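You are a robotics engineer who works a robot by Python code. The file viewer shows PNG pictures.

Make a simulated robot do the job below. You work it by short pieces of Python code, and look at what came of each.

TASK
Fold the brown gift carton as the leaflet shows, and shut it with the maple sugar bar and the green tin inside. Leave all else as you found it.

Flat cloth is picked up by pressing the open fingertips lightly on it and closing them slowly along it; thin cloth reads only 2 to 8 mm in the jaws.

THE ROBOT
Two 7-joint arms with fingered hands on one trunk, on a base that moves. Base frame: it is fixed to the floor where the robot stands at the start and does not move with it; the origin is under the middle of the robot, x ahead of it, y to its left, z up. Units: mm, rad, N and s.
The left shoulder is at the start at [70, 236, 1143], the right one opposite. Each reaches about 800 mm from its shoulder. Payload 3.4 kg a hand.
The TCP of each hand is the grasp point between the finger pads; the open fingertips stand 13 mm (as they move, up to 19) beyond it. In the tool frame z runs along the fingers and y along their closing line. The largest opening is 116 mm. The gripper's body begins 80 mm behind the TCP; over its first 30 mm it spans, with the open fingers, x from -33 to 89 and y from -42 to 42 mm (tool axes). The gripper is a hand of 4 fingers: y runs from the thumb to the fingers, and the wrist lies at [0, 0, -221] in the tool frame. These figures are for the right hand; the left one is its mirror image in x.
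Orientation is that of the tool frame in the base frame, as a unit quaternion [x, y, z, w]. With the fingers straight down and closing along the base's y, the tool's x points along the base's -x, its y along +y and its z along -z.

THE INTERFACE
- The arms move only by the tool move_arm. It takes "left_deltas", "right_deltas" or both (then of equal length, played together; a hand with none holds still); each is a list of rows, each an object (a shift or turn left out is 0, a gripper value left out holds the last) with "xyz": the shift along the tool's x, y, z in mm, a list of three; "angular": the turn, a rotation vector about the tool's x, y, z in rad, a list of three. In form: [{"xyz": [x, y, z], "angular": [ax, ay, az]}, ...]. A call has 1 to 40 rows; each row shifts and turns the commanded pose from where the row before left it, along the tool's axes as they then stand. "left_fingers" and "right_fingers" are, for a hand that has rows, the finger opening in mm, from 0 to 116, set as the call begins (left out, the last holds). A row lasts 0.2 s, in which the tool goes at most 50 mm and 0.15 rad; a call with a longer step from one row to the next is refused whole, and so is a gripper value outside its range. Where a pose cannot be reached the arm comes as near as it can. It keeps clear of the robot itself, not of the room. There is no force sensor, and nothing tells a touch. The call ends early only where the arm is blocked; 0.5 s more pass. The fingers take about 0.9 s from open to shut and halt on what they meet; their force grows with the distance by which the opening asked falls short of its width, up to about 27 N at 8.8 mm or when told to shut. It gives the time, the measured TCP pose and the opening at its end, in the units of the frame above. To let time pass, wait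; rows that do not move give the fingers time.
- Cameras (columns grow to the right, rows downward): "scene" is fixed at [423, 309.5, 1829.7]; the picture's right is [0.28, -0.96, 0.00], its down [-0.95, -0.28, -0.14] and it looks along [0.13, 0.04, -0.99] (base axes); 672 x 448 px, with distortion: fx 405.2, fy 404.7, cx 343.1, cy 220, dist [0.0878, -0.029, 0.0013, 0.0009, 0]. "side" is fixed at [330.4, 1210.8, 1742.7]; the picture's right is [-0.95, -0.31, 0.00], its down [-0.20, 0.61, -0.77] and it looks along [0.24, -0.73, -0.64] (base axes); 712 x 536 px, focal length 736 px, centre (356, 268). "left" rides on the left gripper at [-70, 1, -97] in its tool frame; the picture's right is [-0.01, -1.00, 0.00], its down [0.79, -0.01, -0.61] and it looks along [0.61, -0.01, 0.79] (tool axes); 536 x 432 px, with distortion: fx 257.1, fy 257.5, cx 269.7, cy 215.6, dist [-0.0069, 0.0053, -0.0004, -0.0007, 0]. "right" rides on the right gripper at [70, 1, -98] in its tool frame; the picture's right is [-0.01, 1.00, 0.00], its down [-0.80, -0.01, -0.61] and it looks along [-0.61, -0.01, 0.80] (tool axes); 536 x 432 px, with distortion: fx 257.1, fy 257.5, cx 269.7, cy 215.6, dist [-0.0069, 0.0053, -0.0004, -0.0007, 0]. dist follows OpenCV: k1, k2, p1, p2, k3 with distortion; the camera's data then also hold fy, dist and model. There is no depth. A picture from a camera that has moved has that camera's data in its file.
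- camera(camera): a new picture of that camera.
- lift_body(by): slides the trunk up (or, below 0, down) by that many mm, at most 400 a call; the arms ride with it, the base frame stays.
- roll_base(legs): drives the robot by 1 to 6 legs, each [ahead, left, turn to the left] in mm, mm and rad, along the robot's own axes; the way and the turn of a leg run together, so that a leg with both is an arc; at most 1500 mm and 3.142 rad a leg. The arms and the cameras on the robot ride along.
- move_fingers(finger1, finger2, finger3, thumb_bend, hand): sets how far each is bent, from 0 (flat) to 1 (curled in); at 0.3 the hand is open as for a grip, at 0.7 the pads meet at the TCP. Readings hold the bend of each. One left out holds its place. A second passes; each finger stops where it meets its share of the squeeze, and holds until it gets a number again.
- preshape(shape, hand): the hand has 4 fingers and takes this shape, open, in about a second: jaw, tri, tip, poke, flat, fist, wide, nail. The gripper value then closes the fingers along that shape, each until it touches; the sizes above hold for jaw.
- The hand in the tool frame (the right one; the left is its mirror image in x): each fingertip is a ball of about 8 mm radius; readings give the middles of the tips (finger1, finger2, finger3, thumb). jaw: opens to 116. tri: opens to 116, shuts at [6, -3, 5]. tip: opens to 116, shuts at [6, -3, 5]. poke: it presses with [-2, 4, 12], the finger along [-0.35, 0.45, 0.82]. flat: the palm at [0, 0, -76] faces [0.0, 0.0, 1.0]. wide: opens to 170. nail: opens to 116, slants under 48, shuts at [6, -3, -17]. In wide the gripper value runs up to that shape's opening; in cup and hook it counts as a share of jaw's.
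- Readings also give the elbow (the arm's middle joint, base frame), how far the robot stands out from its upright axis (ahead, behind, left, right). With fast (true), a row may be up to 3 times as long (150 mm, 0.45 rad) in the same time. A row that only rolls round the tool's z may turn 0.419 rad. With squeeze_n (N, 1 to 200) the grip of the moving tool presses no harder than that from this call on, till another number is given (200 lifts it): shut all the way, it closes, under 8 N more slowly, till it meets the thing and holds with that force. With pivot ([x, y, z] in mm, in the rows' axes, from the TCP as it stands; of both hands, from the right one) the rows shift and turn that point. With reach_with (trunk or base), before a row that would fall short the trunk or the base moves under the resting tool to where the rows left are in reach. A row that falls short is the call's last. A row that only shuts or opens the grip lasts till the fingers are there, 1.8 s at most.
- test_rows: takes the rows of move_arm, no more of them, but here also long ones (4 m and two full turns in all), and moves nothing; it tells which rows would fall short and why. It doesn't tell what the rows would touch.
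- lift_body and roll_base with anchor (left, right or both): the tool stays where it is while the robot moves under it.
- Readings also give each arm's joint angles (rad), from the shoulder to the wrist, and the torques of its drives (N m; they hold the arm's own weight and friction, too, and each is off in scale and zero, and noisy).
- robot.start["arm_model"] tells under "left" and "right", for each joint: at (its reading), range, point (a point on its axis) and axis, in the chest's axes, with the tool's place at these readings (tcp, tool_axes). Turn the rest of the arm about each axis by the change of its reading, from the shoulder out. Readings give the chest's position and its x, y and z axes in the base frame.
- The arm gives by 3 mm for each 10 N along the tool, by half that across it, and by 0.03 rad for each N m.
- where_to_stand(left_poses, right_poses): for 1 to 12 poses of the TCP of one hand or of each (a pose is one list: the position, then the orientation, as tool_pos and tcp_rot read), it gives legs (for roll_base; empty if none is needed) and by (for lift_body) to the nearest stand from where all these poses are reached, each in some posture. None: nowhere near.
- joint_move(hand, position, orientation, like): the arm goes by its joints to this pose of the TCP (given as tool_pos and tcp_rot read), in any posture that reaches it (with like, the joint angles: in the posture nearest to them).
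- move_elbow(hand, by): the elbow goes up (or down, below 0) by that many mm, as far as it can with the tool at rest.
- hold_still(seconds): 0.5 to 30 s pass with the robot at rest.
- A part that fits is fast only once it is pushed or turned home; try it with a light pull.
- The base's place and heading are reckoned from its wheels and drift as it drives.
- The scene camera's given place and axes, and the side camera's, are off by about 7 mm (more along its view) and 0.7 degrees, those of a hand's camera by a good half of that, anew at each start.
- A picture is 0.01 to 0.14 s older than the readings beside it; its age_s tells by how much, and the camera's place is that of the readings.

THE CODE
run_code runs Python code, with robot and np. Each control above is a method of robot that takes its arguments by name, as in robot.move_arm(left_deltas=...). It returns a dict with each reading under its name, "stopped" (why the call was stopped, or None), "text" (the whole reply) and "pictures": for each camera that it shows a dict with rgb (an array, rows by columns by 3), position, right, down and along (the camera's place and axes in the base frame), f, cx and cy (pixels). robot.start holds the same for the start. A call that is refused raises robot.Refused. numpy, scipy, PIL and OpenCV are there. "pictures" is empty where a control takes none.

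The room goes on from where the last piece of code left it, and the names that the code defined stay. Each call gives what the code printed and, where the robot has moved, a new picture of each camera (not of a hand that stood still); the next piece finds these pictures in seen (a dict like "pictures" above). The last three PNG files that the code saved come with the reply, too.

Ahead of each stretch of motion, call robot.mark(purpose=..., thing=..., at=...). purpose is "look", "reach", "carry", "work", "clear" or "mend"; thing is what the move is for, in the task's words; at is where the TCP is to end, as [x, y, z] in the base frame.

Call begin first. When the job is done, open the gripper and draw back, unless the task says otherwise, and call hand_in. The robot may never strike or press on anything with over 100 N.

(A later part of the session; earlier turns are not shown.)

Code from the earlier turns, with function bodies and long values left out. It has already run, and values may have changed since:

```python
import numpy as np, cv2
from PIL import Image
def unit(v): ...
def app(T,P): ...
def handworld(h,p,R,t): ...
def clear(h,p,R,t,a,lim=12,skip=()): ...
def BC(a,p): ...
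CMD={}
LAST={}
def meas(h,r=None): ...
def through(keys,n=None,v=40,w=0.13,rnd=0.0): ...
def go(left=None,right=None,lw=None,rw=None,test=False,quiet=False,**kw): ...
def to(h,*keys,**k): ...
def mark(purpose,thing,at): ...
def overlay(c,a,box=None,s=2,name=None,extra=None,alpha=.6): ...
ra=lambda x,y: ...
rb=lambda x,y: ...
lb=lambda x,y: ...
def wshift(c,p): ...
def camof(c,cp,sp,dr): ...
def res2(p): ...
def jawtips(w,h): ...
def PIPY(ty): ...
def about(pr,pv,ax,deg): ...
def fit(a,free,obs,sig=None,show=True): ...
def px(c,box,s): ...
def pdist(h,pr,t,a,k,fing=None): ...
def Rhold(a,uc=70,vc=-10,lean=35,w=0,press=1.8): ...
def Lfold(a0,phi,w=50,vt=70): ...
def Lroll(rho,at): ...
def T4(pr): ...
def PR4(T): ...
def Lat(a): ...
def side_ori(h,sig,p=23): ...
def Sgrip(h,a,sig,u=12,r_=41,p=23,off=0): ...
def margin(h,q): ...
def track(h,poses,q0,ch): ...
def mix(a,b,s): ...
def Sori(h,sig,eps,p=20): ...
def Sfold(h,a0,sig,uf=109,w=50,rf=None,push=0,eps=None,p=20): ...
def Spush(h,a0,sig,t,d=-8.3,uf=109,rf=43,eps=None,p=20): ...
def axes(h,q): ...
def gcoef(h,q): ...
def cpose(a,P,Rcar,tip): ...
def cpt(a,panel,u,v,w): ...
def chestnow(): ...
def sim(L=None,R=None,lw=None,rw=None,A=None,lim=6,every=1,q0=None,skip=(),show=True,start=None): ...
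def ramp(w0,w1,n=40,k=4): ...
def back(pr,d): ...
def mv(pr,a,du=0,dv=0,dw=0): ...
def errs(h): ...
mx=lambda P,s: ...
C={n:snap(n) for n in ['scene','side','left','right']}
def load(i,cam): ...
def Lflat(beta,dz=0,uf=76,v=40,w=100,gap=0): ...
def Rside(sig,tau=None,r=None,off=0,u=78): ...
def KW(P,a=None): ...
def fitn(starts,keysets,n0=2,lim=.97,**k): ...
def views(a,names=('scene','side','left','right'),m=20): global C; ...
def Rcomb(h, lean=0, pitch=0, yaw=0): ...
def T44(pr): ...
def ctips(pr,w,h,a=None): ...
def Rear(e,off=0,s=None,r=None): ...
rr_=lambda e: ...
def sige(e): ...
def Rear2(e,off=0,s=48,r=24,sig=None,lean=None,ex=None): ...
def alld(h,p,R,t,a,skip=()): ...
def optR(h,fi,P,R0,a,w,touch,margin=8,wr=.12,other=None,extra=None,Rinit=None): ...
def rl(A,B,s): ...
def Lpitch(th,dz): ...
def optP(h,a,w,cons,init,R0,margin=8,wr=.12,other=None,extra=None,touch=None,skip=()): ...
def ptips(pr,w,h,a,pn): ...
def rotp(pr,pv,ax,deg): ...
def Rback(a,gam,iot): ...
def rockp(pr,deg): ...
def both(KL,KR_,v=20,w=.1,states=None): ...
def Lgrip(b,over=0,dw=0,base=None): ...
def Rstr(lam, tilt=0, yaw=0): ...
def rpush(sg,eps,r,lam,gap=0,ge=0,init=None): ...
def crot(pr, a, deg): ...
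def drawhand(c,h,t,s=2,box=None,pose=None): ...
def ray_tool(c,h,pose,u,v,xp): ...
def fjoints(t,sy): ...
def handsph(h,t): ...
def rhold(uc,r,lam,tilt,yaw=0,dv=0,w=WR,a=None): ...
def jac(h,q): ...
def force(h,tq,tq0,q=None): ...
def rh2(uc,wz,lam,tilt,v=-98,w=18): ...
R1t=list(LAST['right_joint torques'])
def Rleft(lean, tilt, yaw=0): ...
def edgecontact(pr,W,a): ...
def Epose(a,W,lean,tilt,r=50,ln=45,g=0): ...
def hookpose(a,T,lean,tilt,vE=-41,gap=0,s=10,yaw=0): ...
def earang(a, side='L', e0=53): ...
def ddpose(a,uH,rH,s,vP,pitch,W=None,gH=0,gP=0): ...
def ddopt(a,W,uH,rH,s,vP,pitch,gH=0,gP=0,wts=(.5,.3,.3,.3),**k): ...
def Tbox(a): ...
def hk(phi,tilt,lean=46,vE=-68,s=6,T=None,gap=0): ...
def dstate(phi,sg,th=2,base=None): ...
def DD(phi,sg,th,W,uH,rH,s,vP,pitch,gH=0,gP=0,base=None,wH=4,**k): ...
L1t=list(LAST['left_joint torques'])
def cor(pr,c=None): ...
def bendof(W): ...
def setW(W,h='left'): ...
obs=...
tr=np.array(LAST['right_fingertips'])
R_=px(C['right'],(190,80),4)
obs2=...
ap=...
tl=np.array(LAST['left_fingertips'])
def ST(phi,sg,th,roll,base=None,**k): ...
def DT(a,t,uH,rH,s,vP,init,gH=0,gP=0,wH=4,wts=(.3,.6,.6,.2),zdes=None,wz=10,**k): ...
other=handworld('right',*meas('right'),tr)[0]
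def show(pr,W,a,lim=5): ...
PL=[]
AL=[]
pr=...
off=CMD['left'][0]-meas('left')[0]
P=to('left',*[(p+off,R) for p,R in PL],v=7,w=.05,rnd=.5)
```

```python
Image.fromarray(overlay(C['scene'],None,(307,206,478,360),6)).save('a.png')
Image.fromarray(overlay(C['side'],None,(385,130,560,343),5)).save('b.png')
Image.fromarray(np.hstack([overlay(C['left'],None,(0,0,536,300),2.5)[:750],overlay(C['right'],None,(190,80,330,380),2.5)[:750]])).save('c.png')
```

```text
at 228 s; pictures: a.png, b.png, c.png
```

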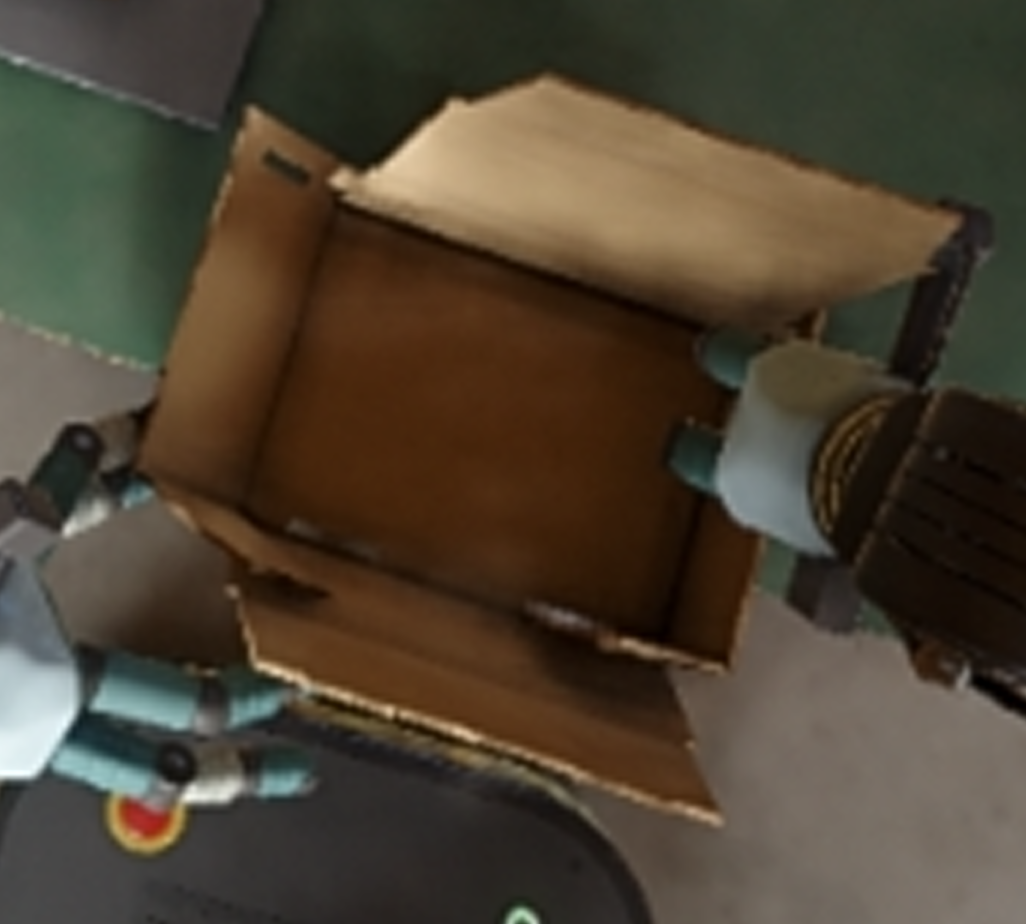

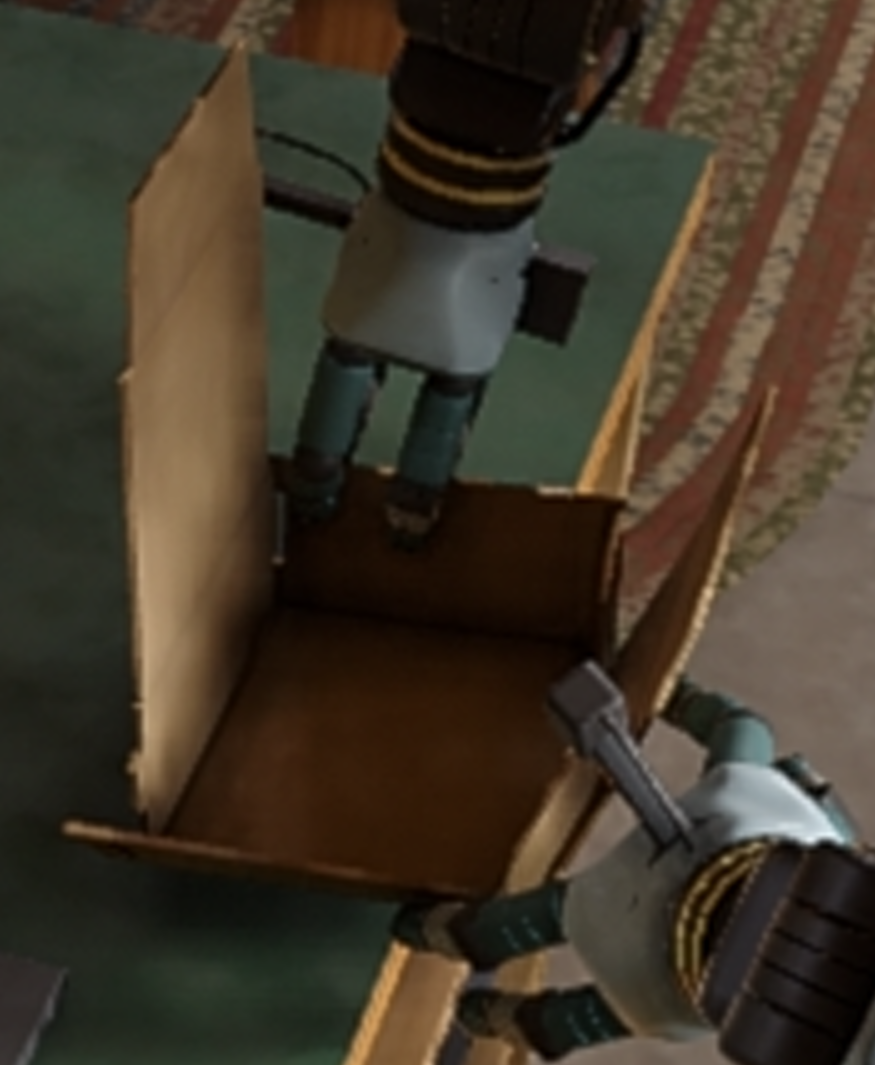

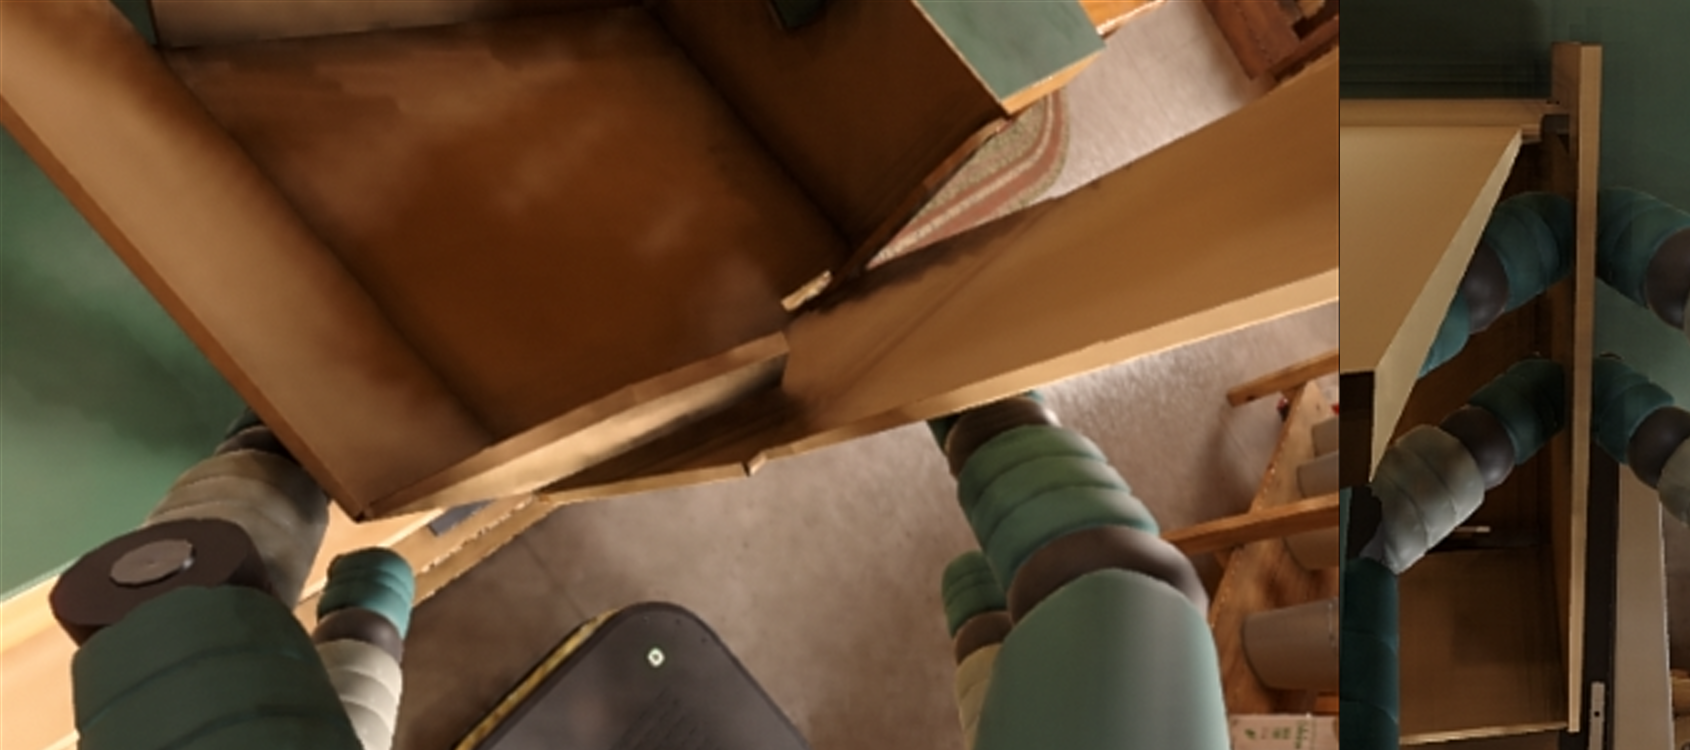

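```python
S_=px(C['scene'],(307,206),6);D_=px(C['side'],(385,130),5);L_=px(C['left'],(0,0),2.5);R_=px(C['right'],(190-1340/2.5,80),2.5)
obs=[S_('sLb',249,107),S_('sLf',140,468),S_('ssL',286,166),S_('BL',335,200),S_('sRf',730,668),S_('inL',255,662),S_('inR',721,822),S_('frL',232,590),S_('frR',692,745),S_('slotR',568,618),S_('lidL',452,100),S_('tuckL',548,74),
D_('sLb',65,827),D_('BR',272,602),D_('sRf',622,502),D_('inR',774,388),D_('lidL',120,376),D_('tuckL',132,200),D_('tuckR',240,45),
L_('BL',158,47),L_('sLf',362,510),L_('eL',782,335),L_('frL',745,465),L_(('sR',.8,-149.5,-1.5),1003,113),L_('FL',540,494),
R_(('sR',145,-150,0),1581,45),R_(('sR',.8,-149.5,0),1569,730),R_(('sR',145,-90,0),1553,43),R_(('back',194,-85,-3),1541,128),R_(('lid',317.5,-83,-3),1375,372)]
aq={**AL[-1],'edge':131,'rock':-8,'front':63,'sL':45,'eL':70}
aq=fit(aq,['x','y','z','yaw','roll','rock','sL','sR','eL','front','ridge','inner','back','lid'],obs,sig={'z':3,'ridge':3,'inner':3,'back':1,'lid':1.5})
tl=np.array(LAST['left_fingertips']);tr=np.array(LAST['right_fingertips'])
print('L on sL',ptips(meas('left'),tl,'left',aq,'sL')[0],'L on inner',ptips(meas('left'),tl,'left',aq,'inner')[3])
print('R on sR',ptips(meas('right'),tr,'right',aq,'sR'))
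print(clear('left',*meas('left'),tl,aq,10),clear('right',*meas('right'),tr,aq,10))
print('corner heights',[ (n,KW(p,aq)[2].round(1)) for n,p in dict(BR=(131,-86,-3),BRs=(145,-88,3),BL=(131,86,-3),FR=(0,-86,-3),FL=(0,86,-3)).items()])
views(aq)
```

```text
{'x': '383.2+-0.6', 'y': '200.1+-0.7', 'z': '859.1+-1.0', 'yaw': '-1.8+-0.1', 'roll': '5.9+-0.2', 'rock': '-6.1+-0.2', 'sL': '42.5+-0.4', 'sR': '85.1+-0.5', 'eL': '70.9+-0.3', 'front': '65.4+-0.4', 'ridge': '3.2+-2.1', 'inner': '3.2+-2.3', 'back': '92.4+-0.5', 'lid': '-7.3+-0.7'} cam shifts [  0.2   0.3  -0.2   0.   -0.4   0.3   0.1  -1.1   0.4  -2.1   2.1 -30.8]
[('sLb', [0.2, -0.1]), ('sLf', [-1.4, 1.2]), ('ssL', [-0.4, 0.6]), ('BL', [0.4, -0.3]), ('sRf', [-0.5, 0.9]), ('inL', [0.0, 0.0]), ('inR', [0.2, -0.3]), ('frL', [-0.8, 0.1]), ('frR', [0.5, 0.7]), ('slotR', [-0.0, 0.5]), ('lidL', [0.8, -1.6]), ('tuckL', [1.0, -1.1]), ('sLb', [0.3, 0.2]), ('BR', [0.3, 2.0]), ('sRf', [1.3, 0.1]), ('inR', [0.4, -0.2]), ('lidL', [-0.4, 0.7]), ('tuckL', [-1.7, 0.3]), ('tuckR', [-1.4, -0.7]), ('BL', [-1.5, 1.1]), ('sLf', [0.3, -0.1]), ('eL', [-0.2, 0.1]), ('frL', [0.4, -0.3]), (('sR', 0.8, -149.5, -1.5), [1.4, 1.1]), ('FL', [-4.7, -0.6]), (('sR', 145, -150, 0), [-0.2, -0.7]), (('sR', 0.8, -149.5, 0), [0.2, -44.9]), (('sR', 145, -90, 0), [-0.4, 0.3]), (('back', 194, -85, -3), [3.7, -0.6]), (('lid', 317.5, -83, -3), [-0.0, 0.1])]
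L on sL [ 27.8 125.7 -11.6] L on inner [-83.3  49.5  -9.2]
R on sR [[ 115.  -140.1   -6.9]
 [  77.7 -132.7   -7.7]
 [  77.4 -131.2    6. ]
 [ 113.  -139.9    5.9]]
['sL:f1t 1.6(out)', 'eL:f1m 6.4(in)', 'ridge:f4t 5.0(out)', 'inner:f4t -0.8(out)'] ['back:f4t 6.7(in)', 'lid:cam -5.7(out)', 'tuck:cam -0.1(out)', 'sR:f1t -3.1(out)']
corner heights [('BR', np.float64(856.1)), ('BRs', np.float64(860.3)), ('BL', np.float64(873.7)), ('FR', np.float64(870.0)), ('FL', np.float64(887.7))]
scene (308, 197, 488, 362) 4.333
side (378, 118, 560, 335) 3.594
at 228 s; pictures: a.png, b.png
```

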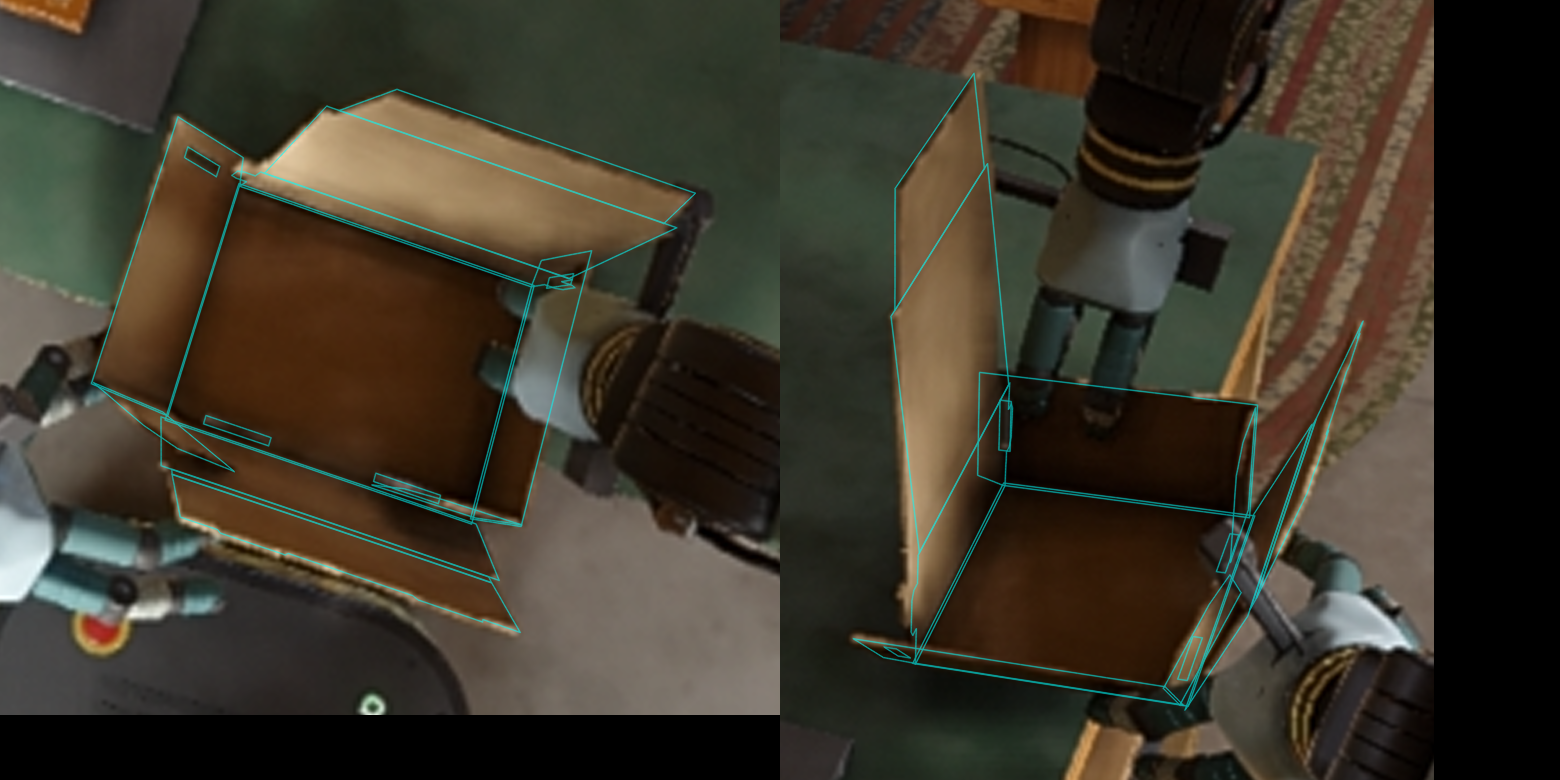

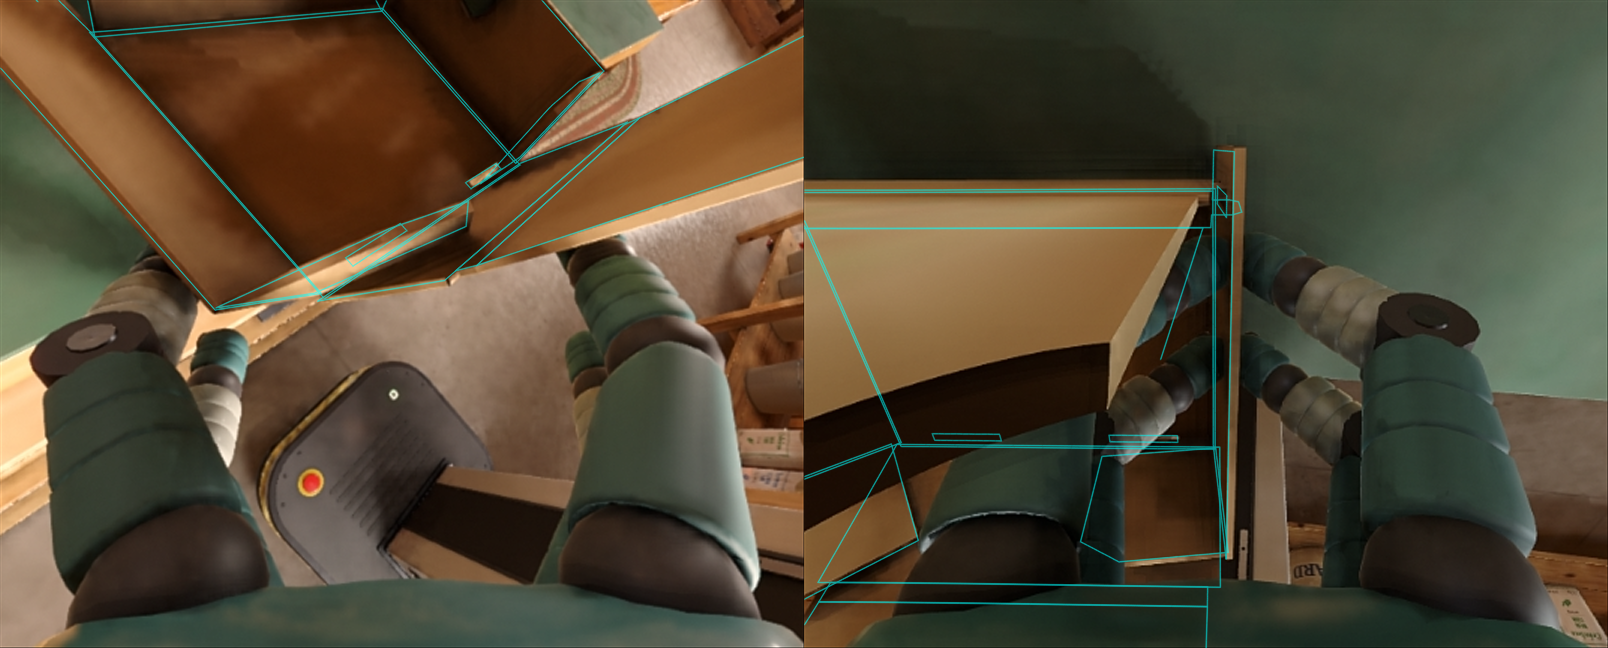

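```python
obs3=obs[:-1]
aq={**aq,'lid':0,'back':90,'z':861.5}
aq=fit(aq,['x','y','z','yaw','roll','rock','sL','sR','eL','front','ridge','inner','back','lid'],obs3,sig={'z':3,'ridge':3,'inner':3,'back':1,'lid':3})
print('L on sL',ptips(meas('left'),tl,'left',aq,'sL')[0],'L on inner',ptips(meas('left'),tl,'left',aq,'inner')[3])
print('R on sR',ptips(meas('right'),tr,'right',aq,'sR'))
print(clear('left',*meas('left'),tl,aq,10),clear('right',*meas('right'),tr,aq,10))
print('corner heights',[ (n,KW(p,aq)[2].round(1)) for n,p in dict(BR=(131,-86,-3),BRs=(145,-88,3),BL=(131,86,-3),FR=(0,-86,-3),FL=(0,86,-3)).items()])
print('holder axes',(Tbox(aq)[:3,:3].T@meas('right')[1]).round(2), BC(aq,C['right']['position']))
views(aq)
```

```text
{'x': '384.6+-0.5', 'y': '199.5+-0.7', 'z': '860.3+-0.7', 'yaw': '-1.8+-0.1', 'roll': '5.6+-0.2', 'rock': '-5.9+-0.2', 'sL': '42.6+-0.3', 'sR': '85.2+-0.3', 'eL': '71.1+-0.3', 'front': '65.4+-0.3', 'ridge': '2.8+-2.1', 'inner': '2.9+-2.3', 'back': '89.1+-0.3', 'lid': '-1.8+-0.4'} cam shifts [ 0.   0.3 -0.1  0.1 -0.1  0.1 -0.7 -1.   0.1 -0.1 -0.2  0.1]
[('sLb', [0.3, -0.4]), ('sLf', [-1.2, 1.0]), ('ssL', [-0.2, 0.3]), ('BL', [0.6, -0.7]), ('sRf', [-0.2, 0.5]), ('inL', [-0.1, 0.1]), ('inR', [0.3, -0.3]), ('frL', [-0.6, -0.2]), ('frR', [0.8, 0.3]), ('slotR', [0.3, 0.1]), ('lidL', [0.4, -1.2]), ('tuckL', [0.1, 0.4]), ('sLb', [-0.3, 0.1]), ('BR', [-0.4, 1.4]), ('sRf', [0.6, -0.3]), ('inR', [0.3, -0.2]), ('lidL', [-0.1, 0.6]), ('tuckL', [0.0, 0.3]), ('tuckR', [0.2, -1.1]), ('BL', [-1.5, 0.3]), ('sLf', [1.0, 0.1]), ('eL', [-0.4, 0.1]), ('frL', [0.2, -0.1]), (('sR', 0.8, -149.5, -1.5), [2.0, 0.1]), ('FL', [-4.5, -1.0]), (('sR', 145, -150, 0), [0.1, -0.2]), (('sR', 0.8, -149.5, 0), [-0.3, -0.0]), (('sR', 145, -90, 0), [-1.8, 0.2]), (('back', 194, -85, -3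), [0.6, 0.1])]
L on sL [ 27.  125.9 -11.9] L on inner [-83.5  49.6  -9.9]
R on sR [[ 113.9 -138.7   -7.2]
 [  76.6 -131.4   -7.9]
 [  76.2 -130.     5.8]
 [ 112.  -138.5    5.6]]
['sL:f1t 1.9(out)', 'eL:f1m 6.2(in)', 'ridge:f4t 5.6(out)', 'inner:f4t -0.1(out)'] ['lid:cam -6.0(out)', 'tuck:cam 1.9(out)', 'sR:f1t -2.8(out)']
corner heights [('BR', np.float64(857.3)), ('BRs', np.float64(861.6)), ('BL', np.float64(874.2)), ('FR', np.float64(870.8)), ('FL', np.float64(887.6))]
holder axes [[ 1.   0.   0.2]
 [ 0.  -1.   0. ]
 [ 0.2 -0.  -1. ]] [145.3 -87.  159.6]
scene (309, 198, 487, 362) 4.382
side (377, 117, 559, 335) 3.578
at 228 s; pictures: a.png, b.png
```

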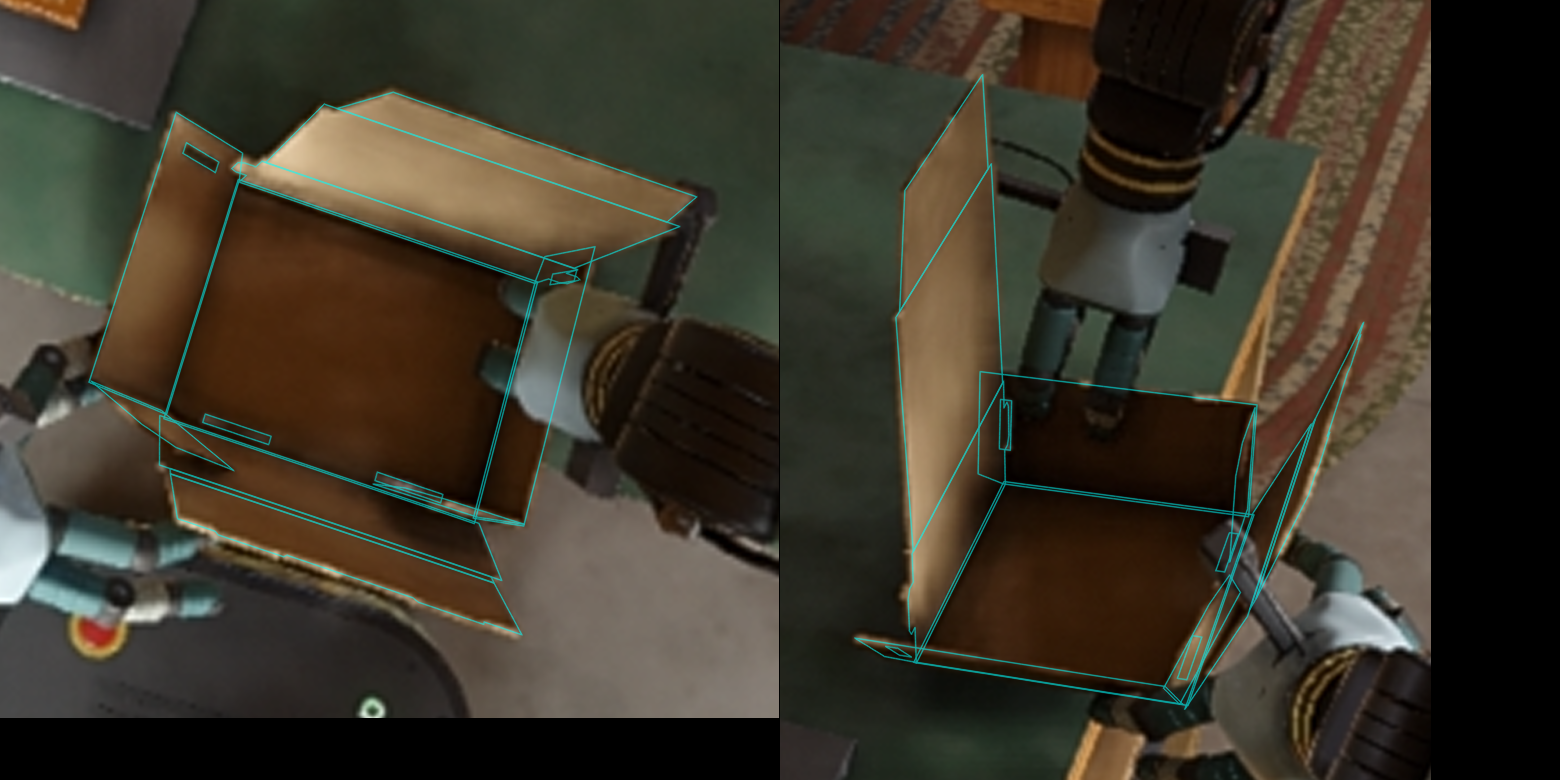

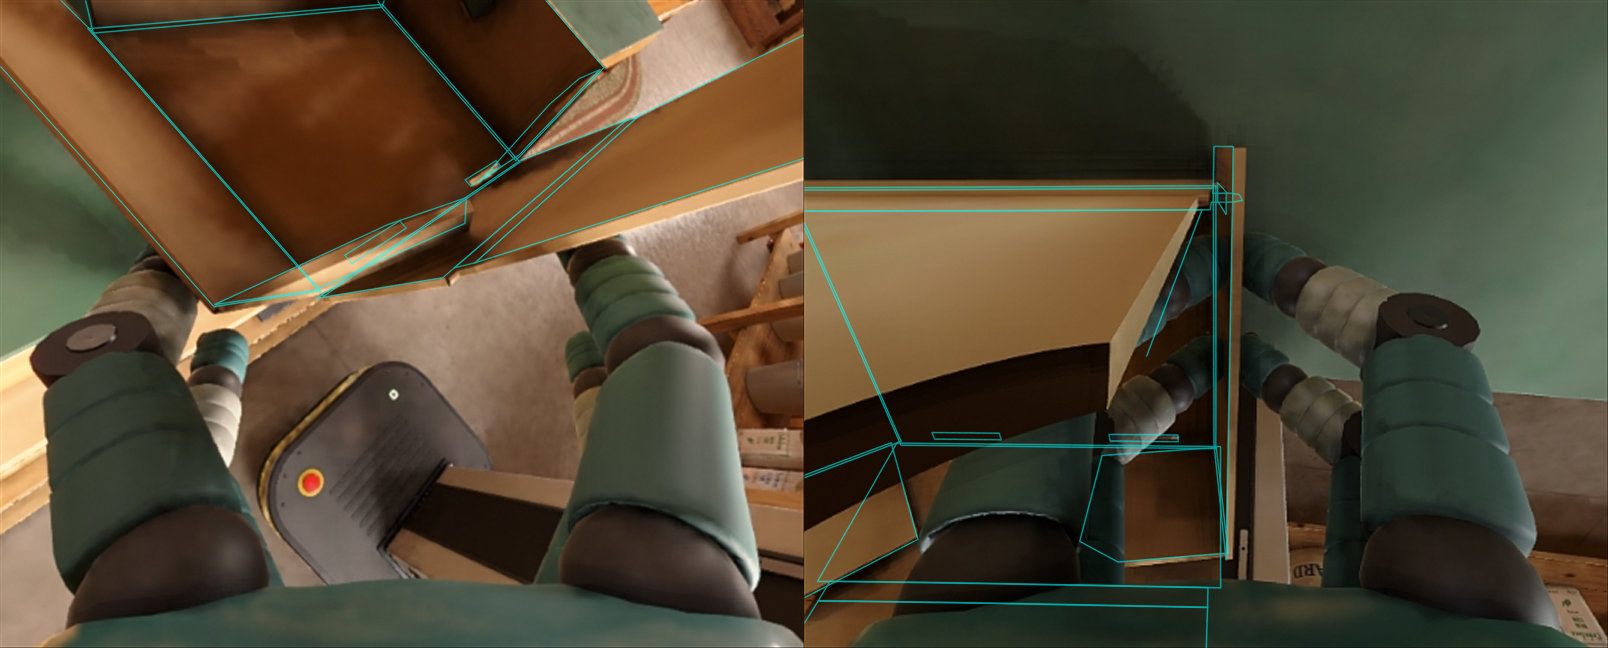

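```python
def ST(phi,sg,th,roll,rock,base=None,**k):
    b={**(base or aq),'roll':roll,'rock':rock,**k};return dstate(phi,sg,th,b)
other=handworld('right',*meas('right'),tr)[0]
pr=meas('left');PL=[];AL=[]
for (phi,sg,th,roll,rock,uH,rH,s,vP,gH,zd) in [(72,42.6,6,5.4,-5.9,27,48,11.5,49.6,2,(.45,-.8,-.4)),(80,42.6,6,5.2,-5.9,34,56,11.5,49.6,1,(.45,-.8,-.4))]:
    a=ST(phi,sg,th,roll,rock);pr=DT(a,tl,uH,rH,s,vP,pr,zdes=zd,other=other,gP=-1.2,gH=gH,wts=(.05,1,2,2));PL.append(pr);AL.append(a)
uH0=ptips(pr,tl,'left',a,'sL')[0][0]
for (phi,sg,th,roll,rock,uH,rH,s,vP,gH,zd) in [(82,55,6,4.8,-5.9,uH0,55,12,40,-1,(.45,-.75,-.45)),(84,68,6,3.4,-5.5,uH0,54,13,25,-1,(.5,-.65,-.5)),(85,80,6,1.6,-5,uH0+2,52,14,12,-1,(.5,-.55,-.6)),(86,90,6,0,-4.5,uH0+4,50,15,0,-1,(.5,-.5,-.65))]:
    a=ST(phi,sg,th,roll,rock);pr=DT(a,tl,uH,rH,s,vP,pr,zdes=zd,other=other,gP=-1.2,gH=gH,wts=(2,2,2,.05));PL.append(pr);AL.append(a)
sim(L=PL,lw=tl,rw=tr,A=AL,lim=5);
print([app(T44(p),tl[[0,3]]).round(0).tolist() for p in [meas('left')]+PL])
```

```text
phi 72 sg 43 th 6 roll 5.4 H [ 28.2  47.9 -13. ] P [11.6 49.6 -9.8] z [ 0.5 -0.7 -0.4] y [ 0.6  0.7 -0.4] ['sL:f1t 3.0(out)', 'inner:f4t -0.2(out)']
phi 80 sg 43 th 6 roll 5.2 H [ 34.1  55.9 -12. ] P [11.6 49.6 -9.8] z [ 0.5 -0.7 -0.5] y [ 0.6  0.7 -0.4] ['sL:f1d 1.9(out)', 'inner:f4t -0.2(out)']
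phi 82 sg 55 th 6 roll 4.8 H [ 34.1  55.  -10. ] P [12.1 33.6 -9.8] z [ 0.6 -0.6 -0.5] y [ 0.5  0.8 -0.3] ['sL:f1t 0.0(out)', 'inner:f4t -0.2(out)']
phi 84 sg 68 th 6 roll 3.4 H [ 34.1  54.  -10. ] P [13.  19.5 -9.8] z [ 0.6 -0.6 -0.6] y [ 0.5  0.8 -0.3] ['sL:f1t 0.0(out)', 'inner:f4t -0.2(out)']
phi 85 sg 80 th 6 roll 1.6 H [ 36.1  52.  -10. ] P [14.   8.4 -9.8] z [ 0.5 -0.6 -0.6] y [ 0.5  0.8 -0.3] ['sL:f1t 0.0(out)', 'inner:f4t -0.2(out)']
phi 86 sg 90 th 6 roll 0.0 H [ 38.1  50.  -10. ] P [15.   0.1 -9.8] z [ 0.5 -0.6 -0.7] y [ 0.5  0.8 -0.3] ['sL:f1t 0.0(out)', 'inner:f4t -0.2(out)']
 0 L q[-0.6 1.3 -0.3 2.3 1.2 -0.3 1.5] ['sL:f1t 3.0(out)', 'inner:f4t -0.2(out)']
 1 L q[-0.6 1.1 -0.2 2.4 1.0 -0.4 1.7] ['sL:f1d 1.9(out)', 'inner:f4t -0.2(out)']
 2 L q[-0.6 1.0 -0.2 2.4 0.8 -0.6 1.8] ['sL:f1t 0.0(out)', 'inner:f4t -0.2(out)']
 3 L q[-0.5 0.9 -0.3 2.5 0.6 -0.7 1.9] ['sL:f1t 0.0(out)', 'inner:f4t -0.2(out)']
 4 L q[-0.5 0.9 -0.3 2.4 0.6 -0.8 1.9] ['sL:f1t 0.0(out)', 'inner:f4t -0.2(out)']
 5 L q[-0.4 0.9 -0.3 2.4 0.7 -0.9 1.9] ['sL:f1t 0.0(out)', 'inner:f4t -0.2(out)']
[[[420.0, 318.0, 909.0], [353.0, 242.0, 962.0]], [[422.0, 324.0, 913.0], [362.0, 242.0, 964.0]], [[428.0, 329.0, 919.0], [373.0, 242.0, 967.0]], [[429.0, 319.0, 926.0], [375.0, 226.0, 965.0]], [[428.0, 310.0, 927.0], [377.0, 214.0, 962.0]], [[429.0, 301.0, 922.0], [377.0, 206.0, 958.0]], [[430.0, 293.0, 916.0], [377.0, 200.0, 956.0]]]
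at 228 s; pictures: none, as the robot has not moved
```

```python
pr=meas('left');PL=[];AL=[]
for (phi,sg,th,roll,rock,uH,rH,s,vP,gH,zd) in [(72,42.6,6,5.4,-5.9,27,48,11.5,49.6,2,(.4,-.8,-.45)),(80,42.6,6,5.2,-5.9,34,56,11.5,49.6,1,(.35,-.75,-.55))]:
    a=ST(phi,sg,th,roll,rock);pr=DT(a,tl,uH,rH,s,vP,pr,zdes=zd,wz=25,other=other,gP=-1.2,gH=gH,wts=(.05,1,2,2));PL.append(pr);AL.append(a)
uH0=ptips(pr,tl,'left',a,'sL')[0][0]
for (phi,sg,th,roll,rock,uH,rH,s,vP,gH,zd) in [(82,55,6,4.8,-5.9,uH0,55,12,40,-1,(.35,-.7,-.6)),(84,68,6,3.4,-5.5,uH0,54,13,25,-1,(.3,-.6,-.7)),(85,80,6,1.6,-5,uH0+2,52,14,12,-1,(.3,-.55,-.75)),(86,90,6,0,-4.5,uH0+4,50,15,0,-1,(.3,-.5,-.8))]:
    a=ST(phi,sg,th,roll,rock);pr=DT(a,tl,uH,rH,s,vP,pr,zdes=zd,wz=25,other=other,gP=-1.2,gH=gH,wts=(2,2,2,.05));PL.append(pr);AL.append(a)
sim(L=PL,lw=tl,rw=tr,A=AL,lim=8);
go(left=through([CMD['left']]+PL,v=12,w=.08),test=True);
```

```text
phi 72 sg 43 th 6 roll 5.4 H [ 28.5  47.5 -13. ] P [11.6 49.8 -9.8] z [ 0.5 -0.7 -0.5] y [ 0.6  0.7 -0.5] ['sL:f1m 2.4(out)', 'inner:f4t -0.2(out)']
phi 80 sg 43 th 6 roll 5.2 H [ 34.4  55.4 -12. ] P [11.6 49.8 -9.8] z [ 0.4 -0.7 -0.6] y [ 0.6  0.7 -0.4] ['sL:f1d 0.9(out)', 'inner:f4t -0.2(out)']
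phi 82 sg 55 th 6 roll 4.8 H [ 34.5  54.9 -10. ] P [12.2 34.  -9.8] z [ 0.4 -0.6 -0.7] y [ 0.5  0.8 -0.4] ['sL:f1d -0.1(out)', 'inner:f4t -0.2(out)']
phi 84 sg 68 th 6 roll 3.4 H [ 34.5  53.9 -10. ] P [13.1 19.7 -9.8] z [ 0.4 -0.5 -0.8] y [ 0.5  0.8 -0.3] ['sL:f1t 0.0(out)', 'inner:f4t -0.2(out)']
phi 85 sg 80 th 6 roll 1.6 H [ 36.4  51.9 -10. ] P [14.1  8.7 -9.8] z [ 0.3 -0.5 -0.8] y [ 0.5  0.8 -0.3] ['sL:f1t 0.0(out)', 'inner:f4t -0.2(out)']
phi 86 sg 90 th 6 roll 0.0 H [ 38.4  50.  -10. ] P [15.   0.3 -9.8] z [ 0.3 -0.5 -0.8] y [ 0.5  0.8 -0.3] ['sL:f1t -0.0(out)', 'inner:f4t -0.2(out)']
 0 L q[-0.4 1.4 -0.4 2.3 1.3 -0.3 1.6] ['sL:f1m 2.4(out)', 'ridge:f4t 5.5(out)', 'inner:f4t -0.2(out)']
 1 L q[-0.3 1.3 -0.4 2.4 1.2 -0.5 1.8] ['sL:f1d 0.9(out)', 'ridge:f4t 5.6(out)', 'inner:f4t -0.2(out)']
 2 L q[-0.2 1.2 -0.4 2.4 0.9 -0.8 2.0] ['sL:f1d -0.1(out)', 'ridge:f4t 6.1(out)', 'inner:f4t -0.2(out)']
 3 L q[-0.0 1.1 -0.5 2.4 0.9 -1.0 2.0] ['sL:f1t 0.0(out)', 'ridge:f4t 6.8(out)', 'inner:f4t -0.2(out)']
 4 L q[-0.0 1.0 -0.6 2.4 0.9 -1.1 2.0] ['sL:f1t 0.0(out)', 'ridge:f4t 7.6(out)', 'inner:f4t -0.2(out)']
 5 L q[0.0 1.0 -0.6 2.4 0.9 -1.1 2.0] ['sL:f1t -0.0(out)', 'inner:f4t -0.2(out)']
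9 rows: every row is in reach
left fingertips at the last pose, as now bent (base frame): [[429.0, 293.0, 915.0], [397.0, 305.0, 898.0], [331.0, 207.0, 943.0], [376.0, 200.0, 954.0]]
at 228 s; pictures: scene, side
```

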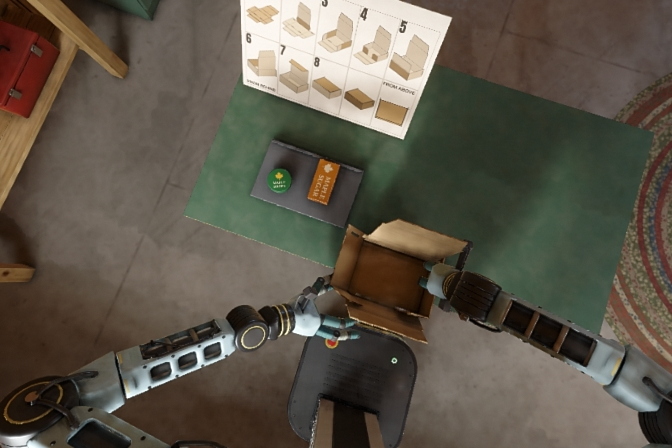

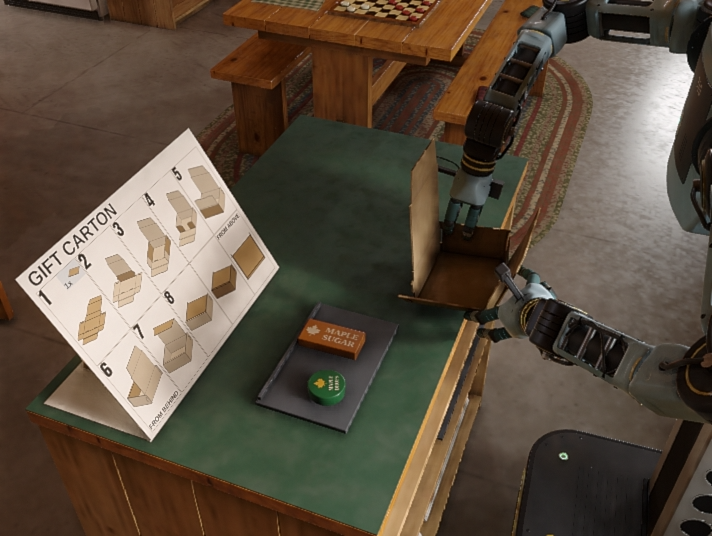

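```python
off=np.array([1.2,.1,.7])
P=to('left',*[(p+off,R) for p,R in PL[:2]],v=7,w=.05,rnd=.5)
mark('work','front wall of the carton',P[-1][0])
go(left=P)
print(force('right',LAST['right_joint torques'],R1t))
views(AL[1])
```

```text
t 230.4 stopped None
left [375.9 289.6 936.3] err (array([-2.6 ,  0.39, -1.31]), array([-0.17,  0.03, -0.01])) w 110.0 q [-0.099, 1.386, -0.62, 2.377, 1.126, -0.464, 1.894] tq [6.06, 5.33, 4.94, 3.78, 0.12, 0.69, 0.07] 
   tips [[-18.5, 65.8, 3.9], [19.5, 63.6, 4.7], [19.4, -62.9, 4.5], [-25.8, -47.7, 7.5]] bend [0.31, 0.32, 0.32, 0.33] elbow [129.5, 649.6, 1204.2]
right [481.2 105.2 913.3] err (array([-0.94,  0.06,  3.29]), array([ 0.11, -0.13, -0.56])) w 4.7 q [1.47, 0.482, -1.897, 1.791, -1.866, 1.103, -0.127] tq [11.14, -0.8, 5.82, 2.05, 0.14, 0.19, -0.18] 
   tips [[19.2, 10.5, 3.1], [-18.8, 10.4, 1.8], [-19.1, -3.4, 2.1], [19.0, -2.7, 2.3]] bend [0.69, 0.7, 0.73, 0.75] elbow [365.9, -192.8, 1241.2]
(array([-2.8, -3. , -5.4]), array([ -56., -125.,  211.]), array([ 0.1, -0. , -0.1,  0.1, -0. , -0. , -0. ]))
scene (308, 198, 486, 346) 4.382
side (377, 118, 541, 335) 3.594
at 230 s; pictures: scene, left, side, a.png, b.png
```

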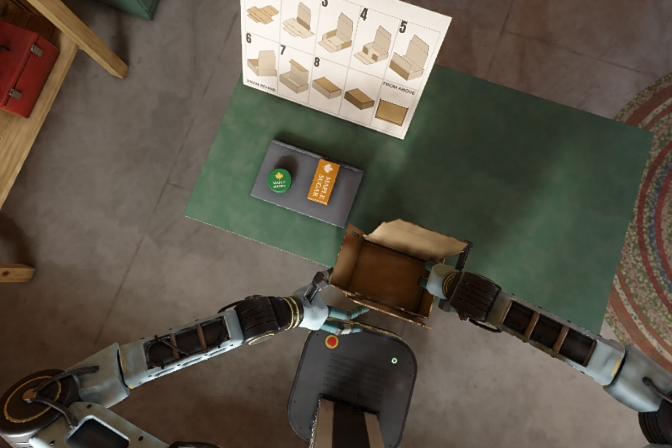

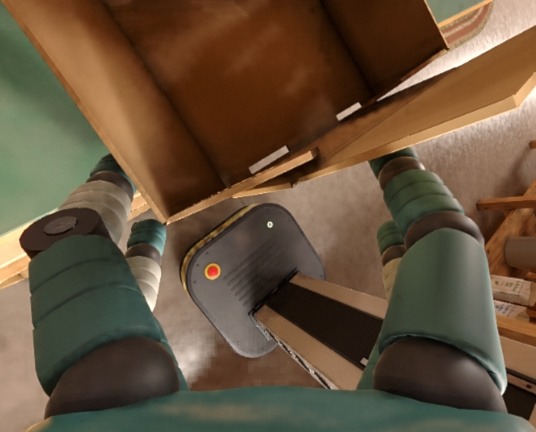

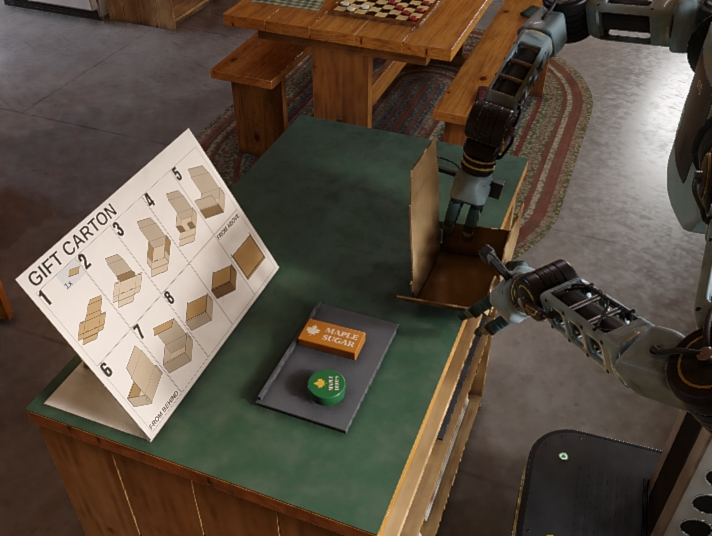

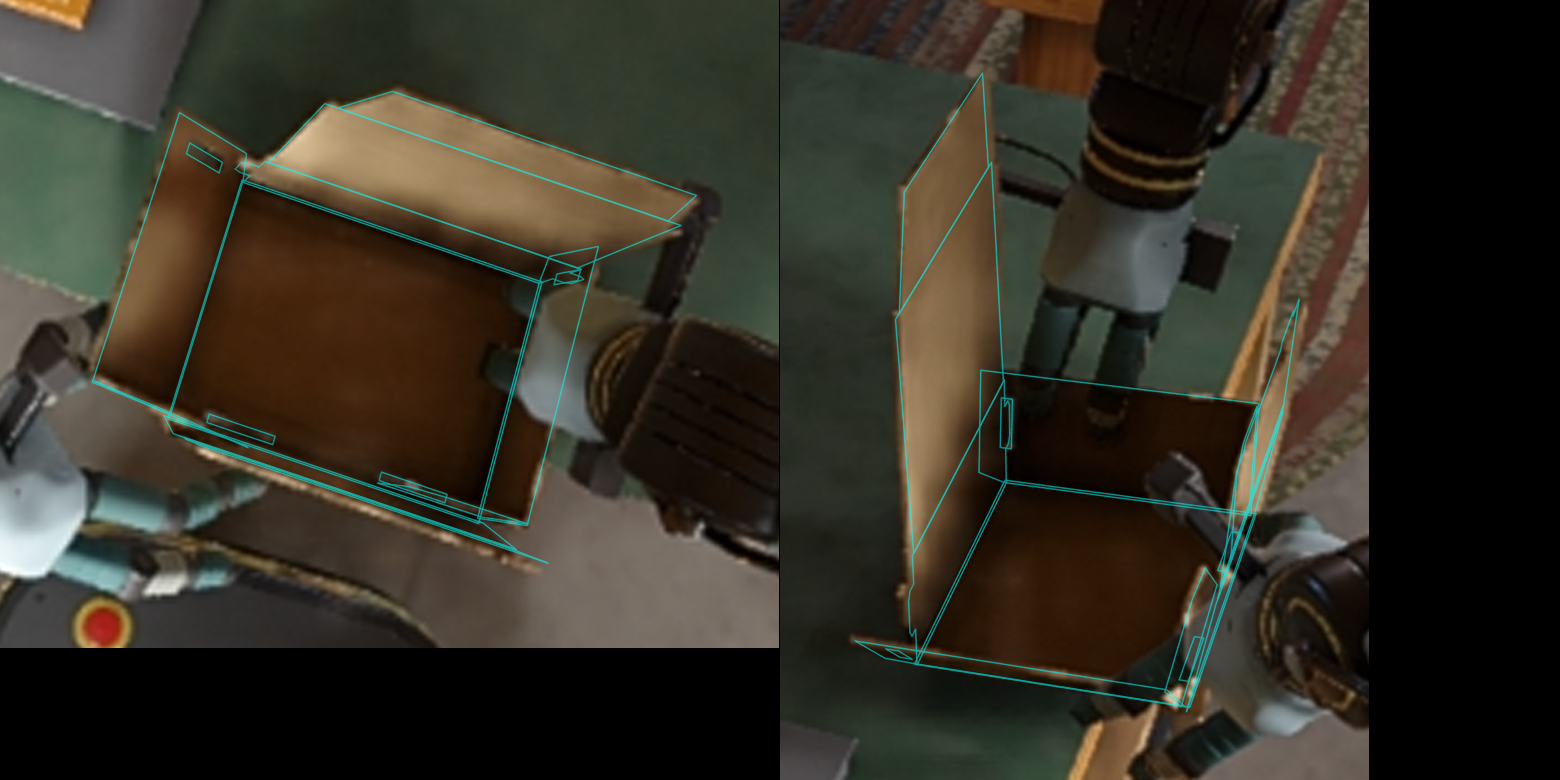

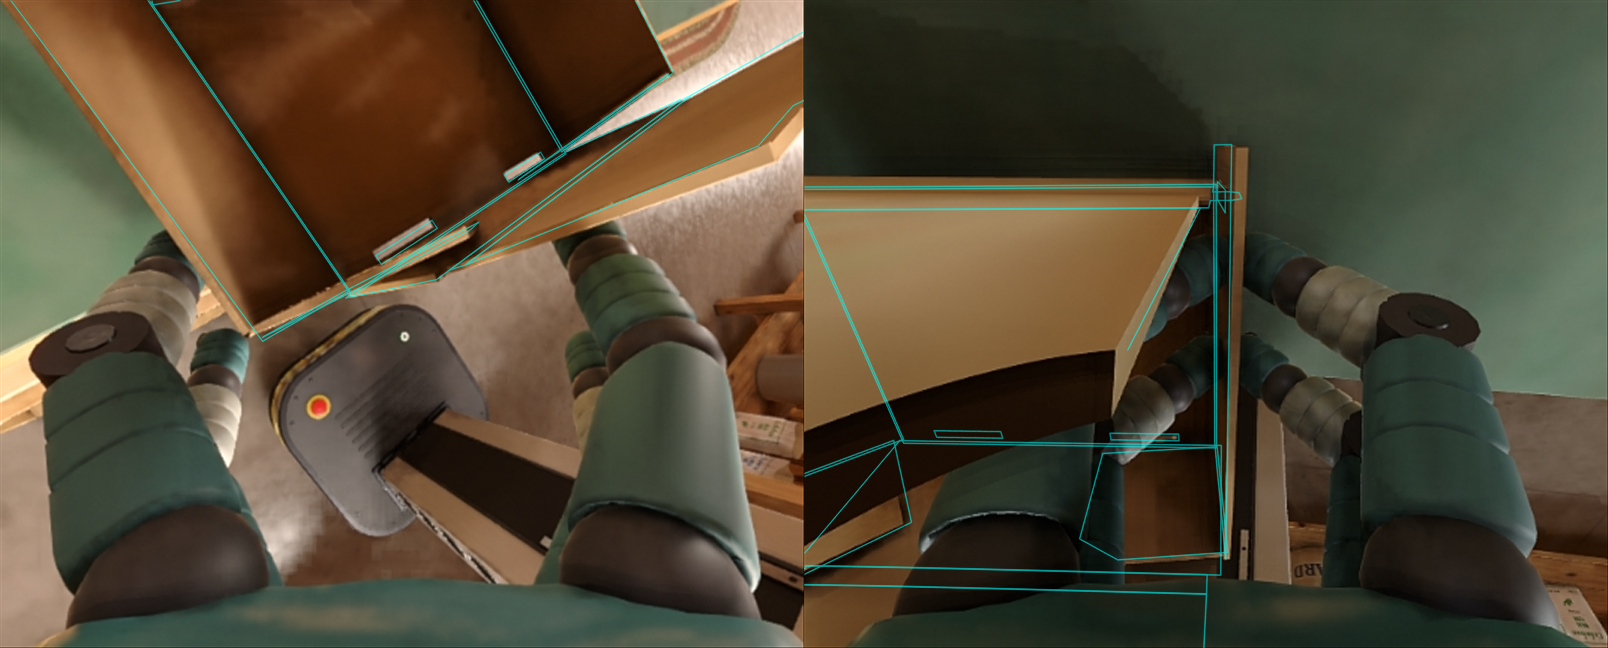

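```python
off=np.array([2.,-.2,.5])
P=to('left',*[(p+off,R) for p,R in PL[2:4]],v=6,w=.05,rnd=.5)
mark('work','left side wall of the carton',P[-1][0])
go(left=P)
print(force('right',LAST['right_joint torques'],R1t))
views(AL[3])
```

```text
t 232.2 stopped None
left [380.7 267.7 940. ] err (array([-0.08,  1.51, -1.75]), array([-0.  , -0.08, -0.05])) w 111.8 q [0.059, 1.131, -0.648, 2.428, 0.899, -0.963, 2.096] tq [6.25, 3.67, 4.29, 4.69, -0.05, 0.69, 0.09] 
   tips [[-18.5, 65.8, 3.9], [19.5, 63.6, 4.7], [19.4, -62.9, 4.5], [-26.0, -48.0, 8.6]] bend [0.3, 0.32, 0.32, 0.32] elbow [140.6, 625.4, 1144.6]
right [481.2 104.7 913.1] err (array([-0.94, -0.44,  3.09]), array([-0.04, -0.14, -0.23])) w 4.7 q [1.47, 0.482, -1.899, 1.792, -1.868, 1.103, -0.131] tq [11.59, -1.11, 6.86, 2.38, 0.2, -0.48, -0.02] 
   tips [[19.2, 10.5, 3.1], [-18.8, 10.4, 1.8], [-19.1, -3.4, 2.1], [19.0, -2.7, 2.3]] bend [0.69, 0.7, 0.73, 0.75] elbow [365.9, -192.8, 1241.2]
(array([-2.5, -1. , -4.6]), array([ 136., -134.,   76.]), array([ 0.1,  0.3, -0.2,  0.2, -0. , -0. ,  0. ]))
scene (318, 198, 482, 341) 4.756
side (381, 120, 536, 338) 3.578
at 232 s; pictures: scene, left, side, a.png, b.png
```

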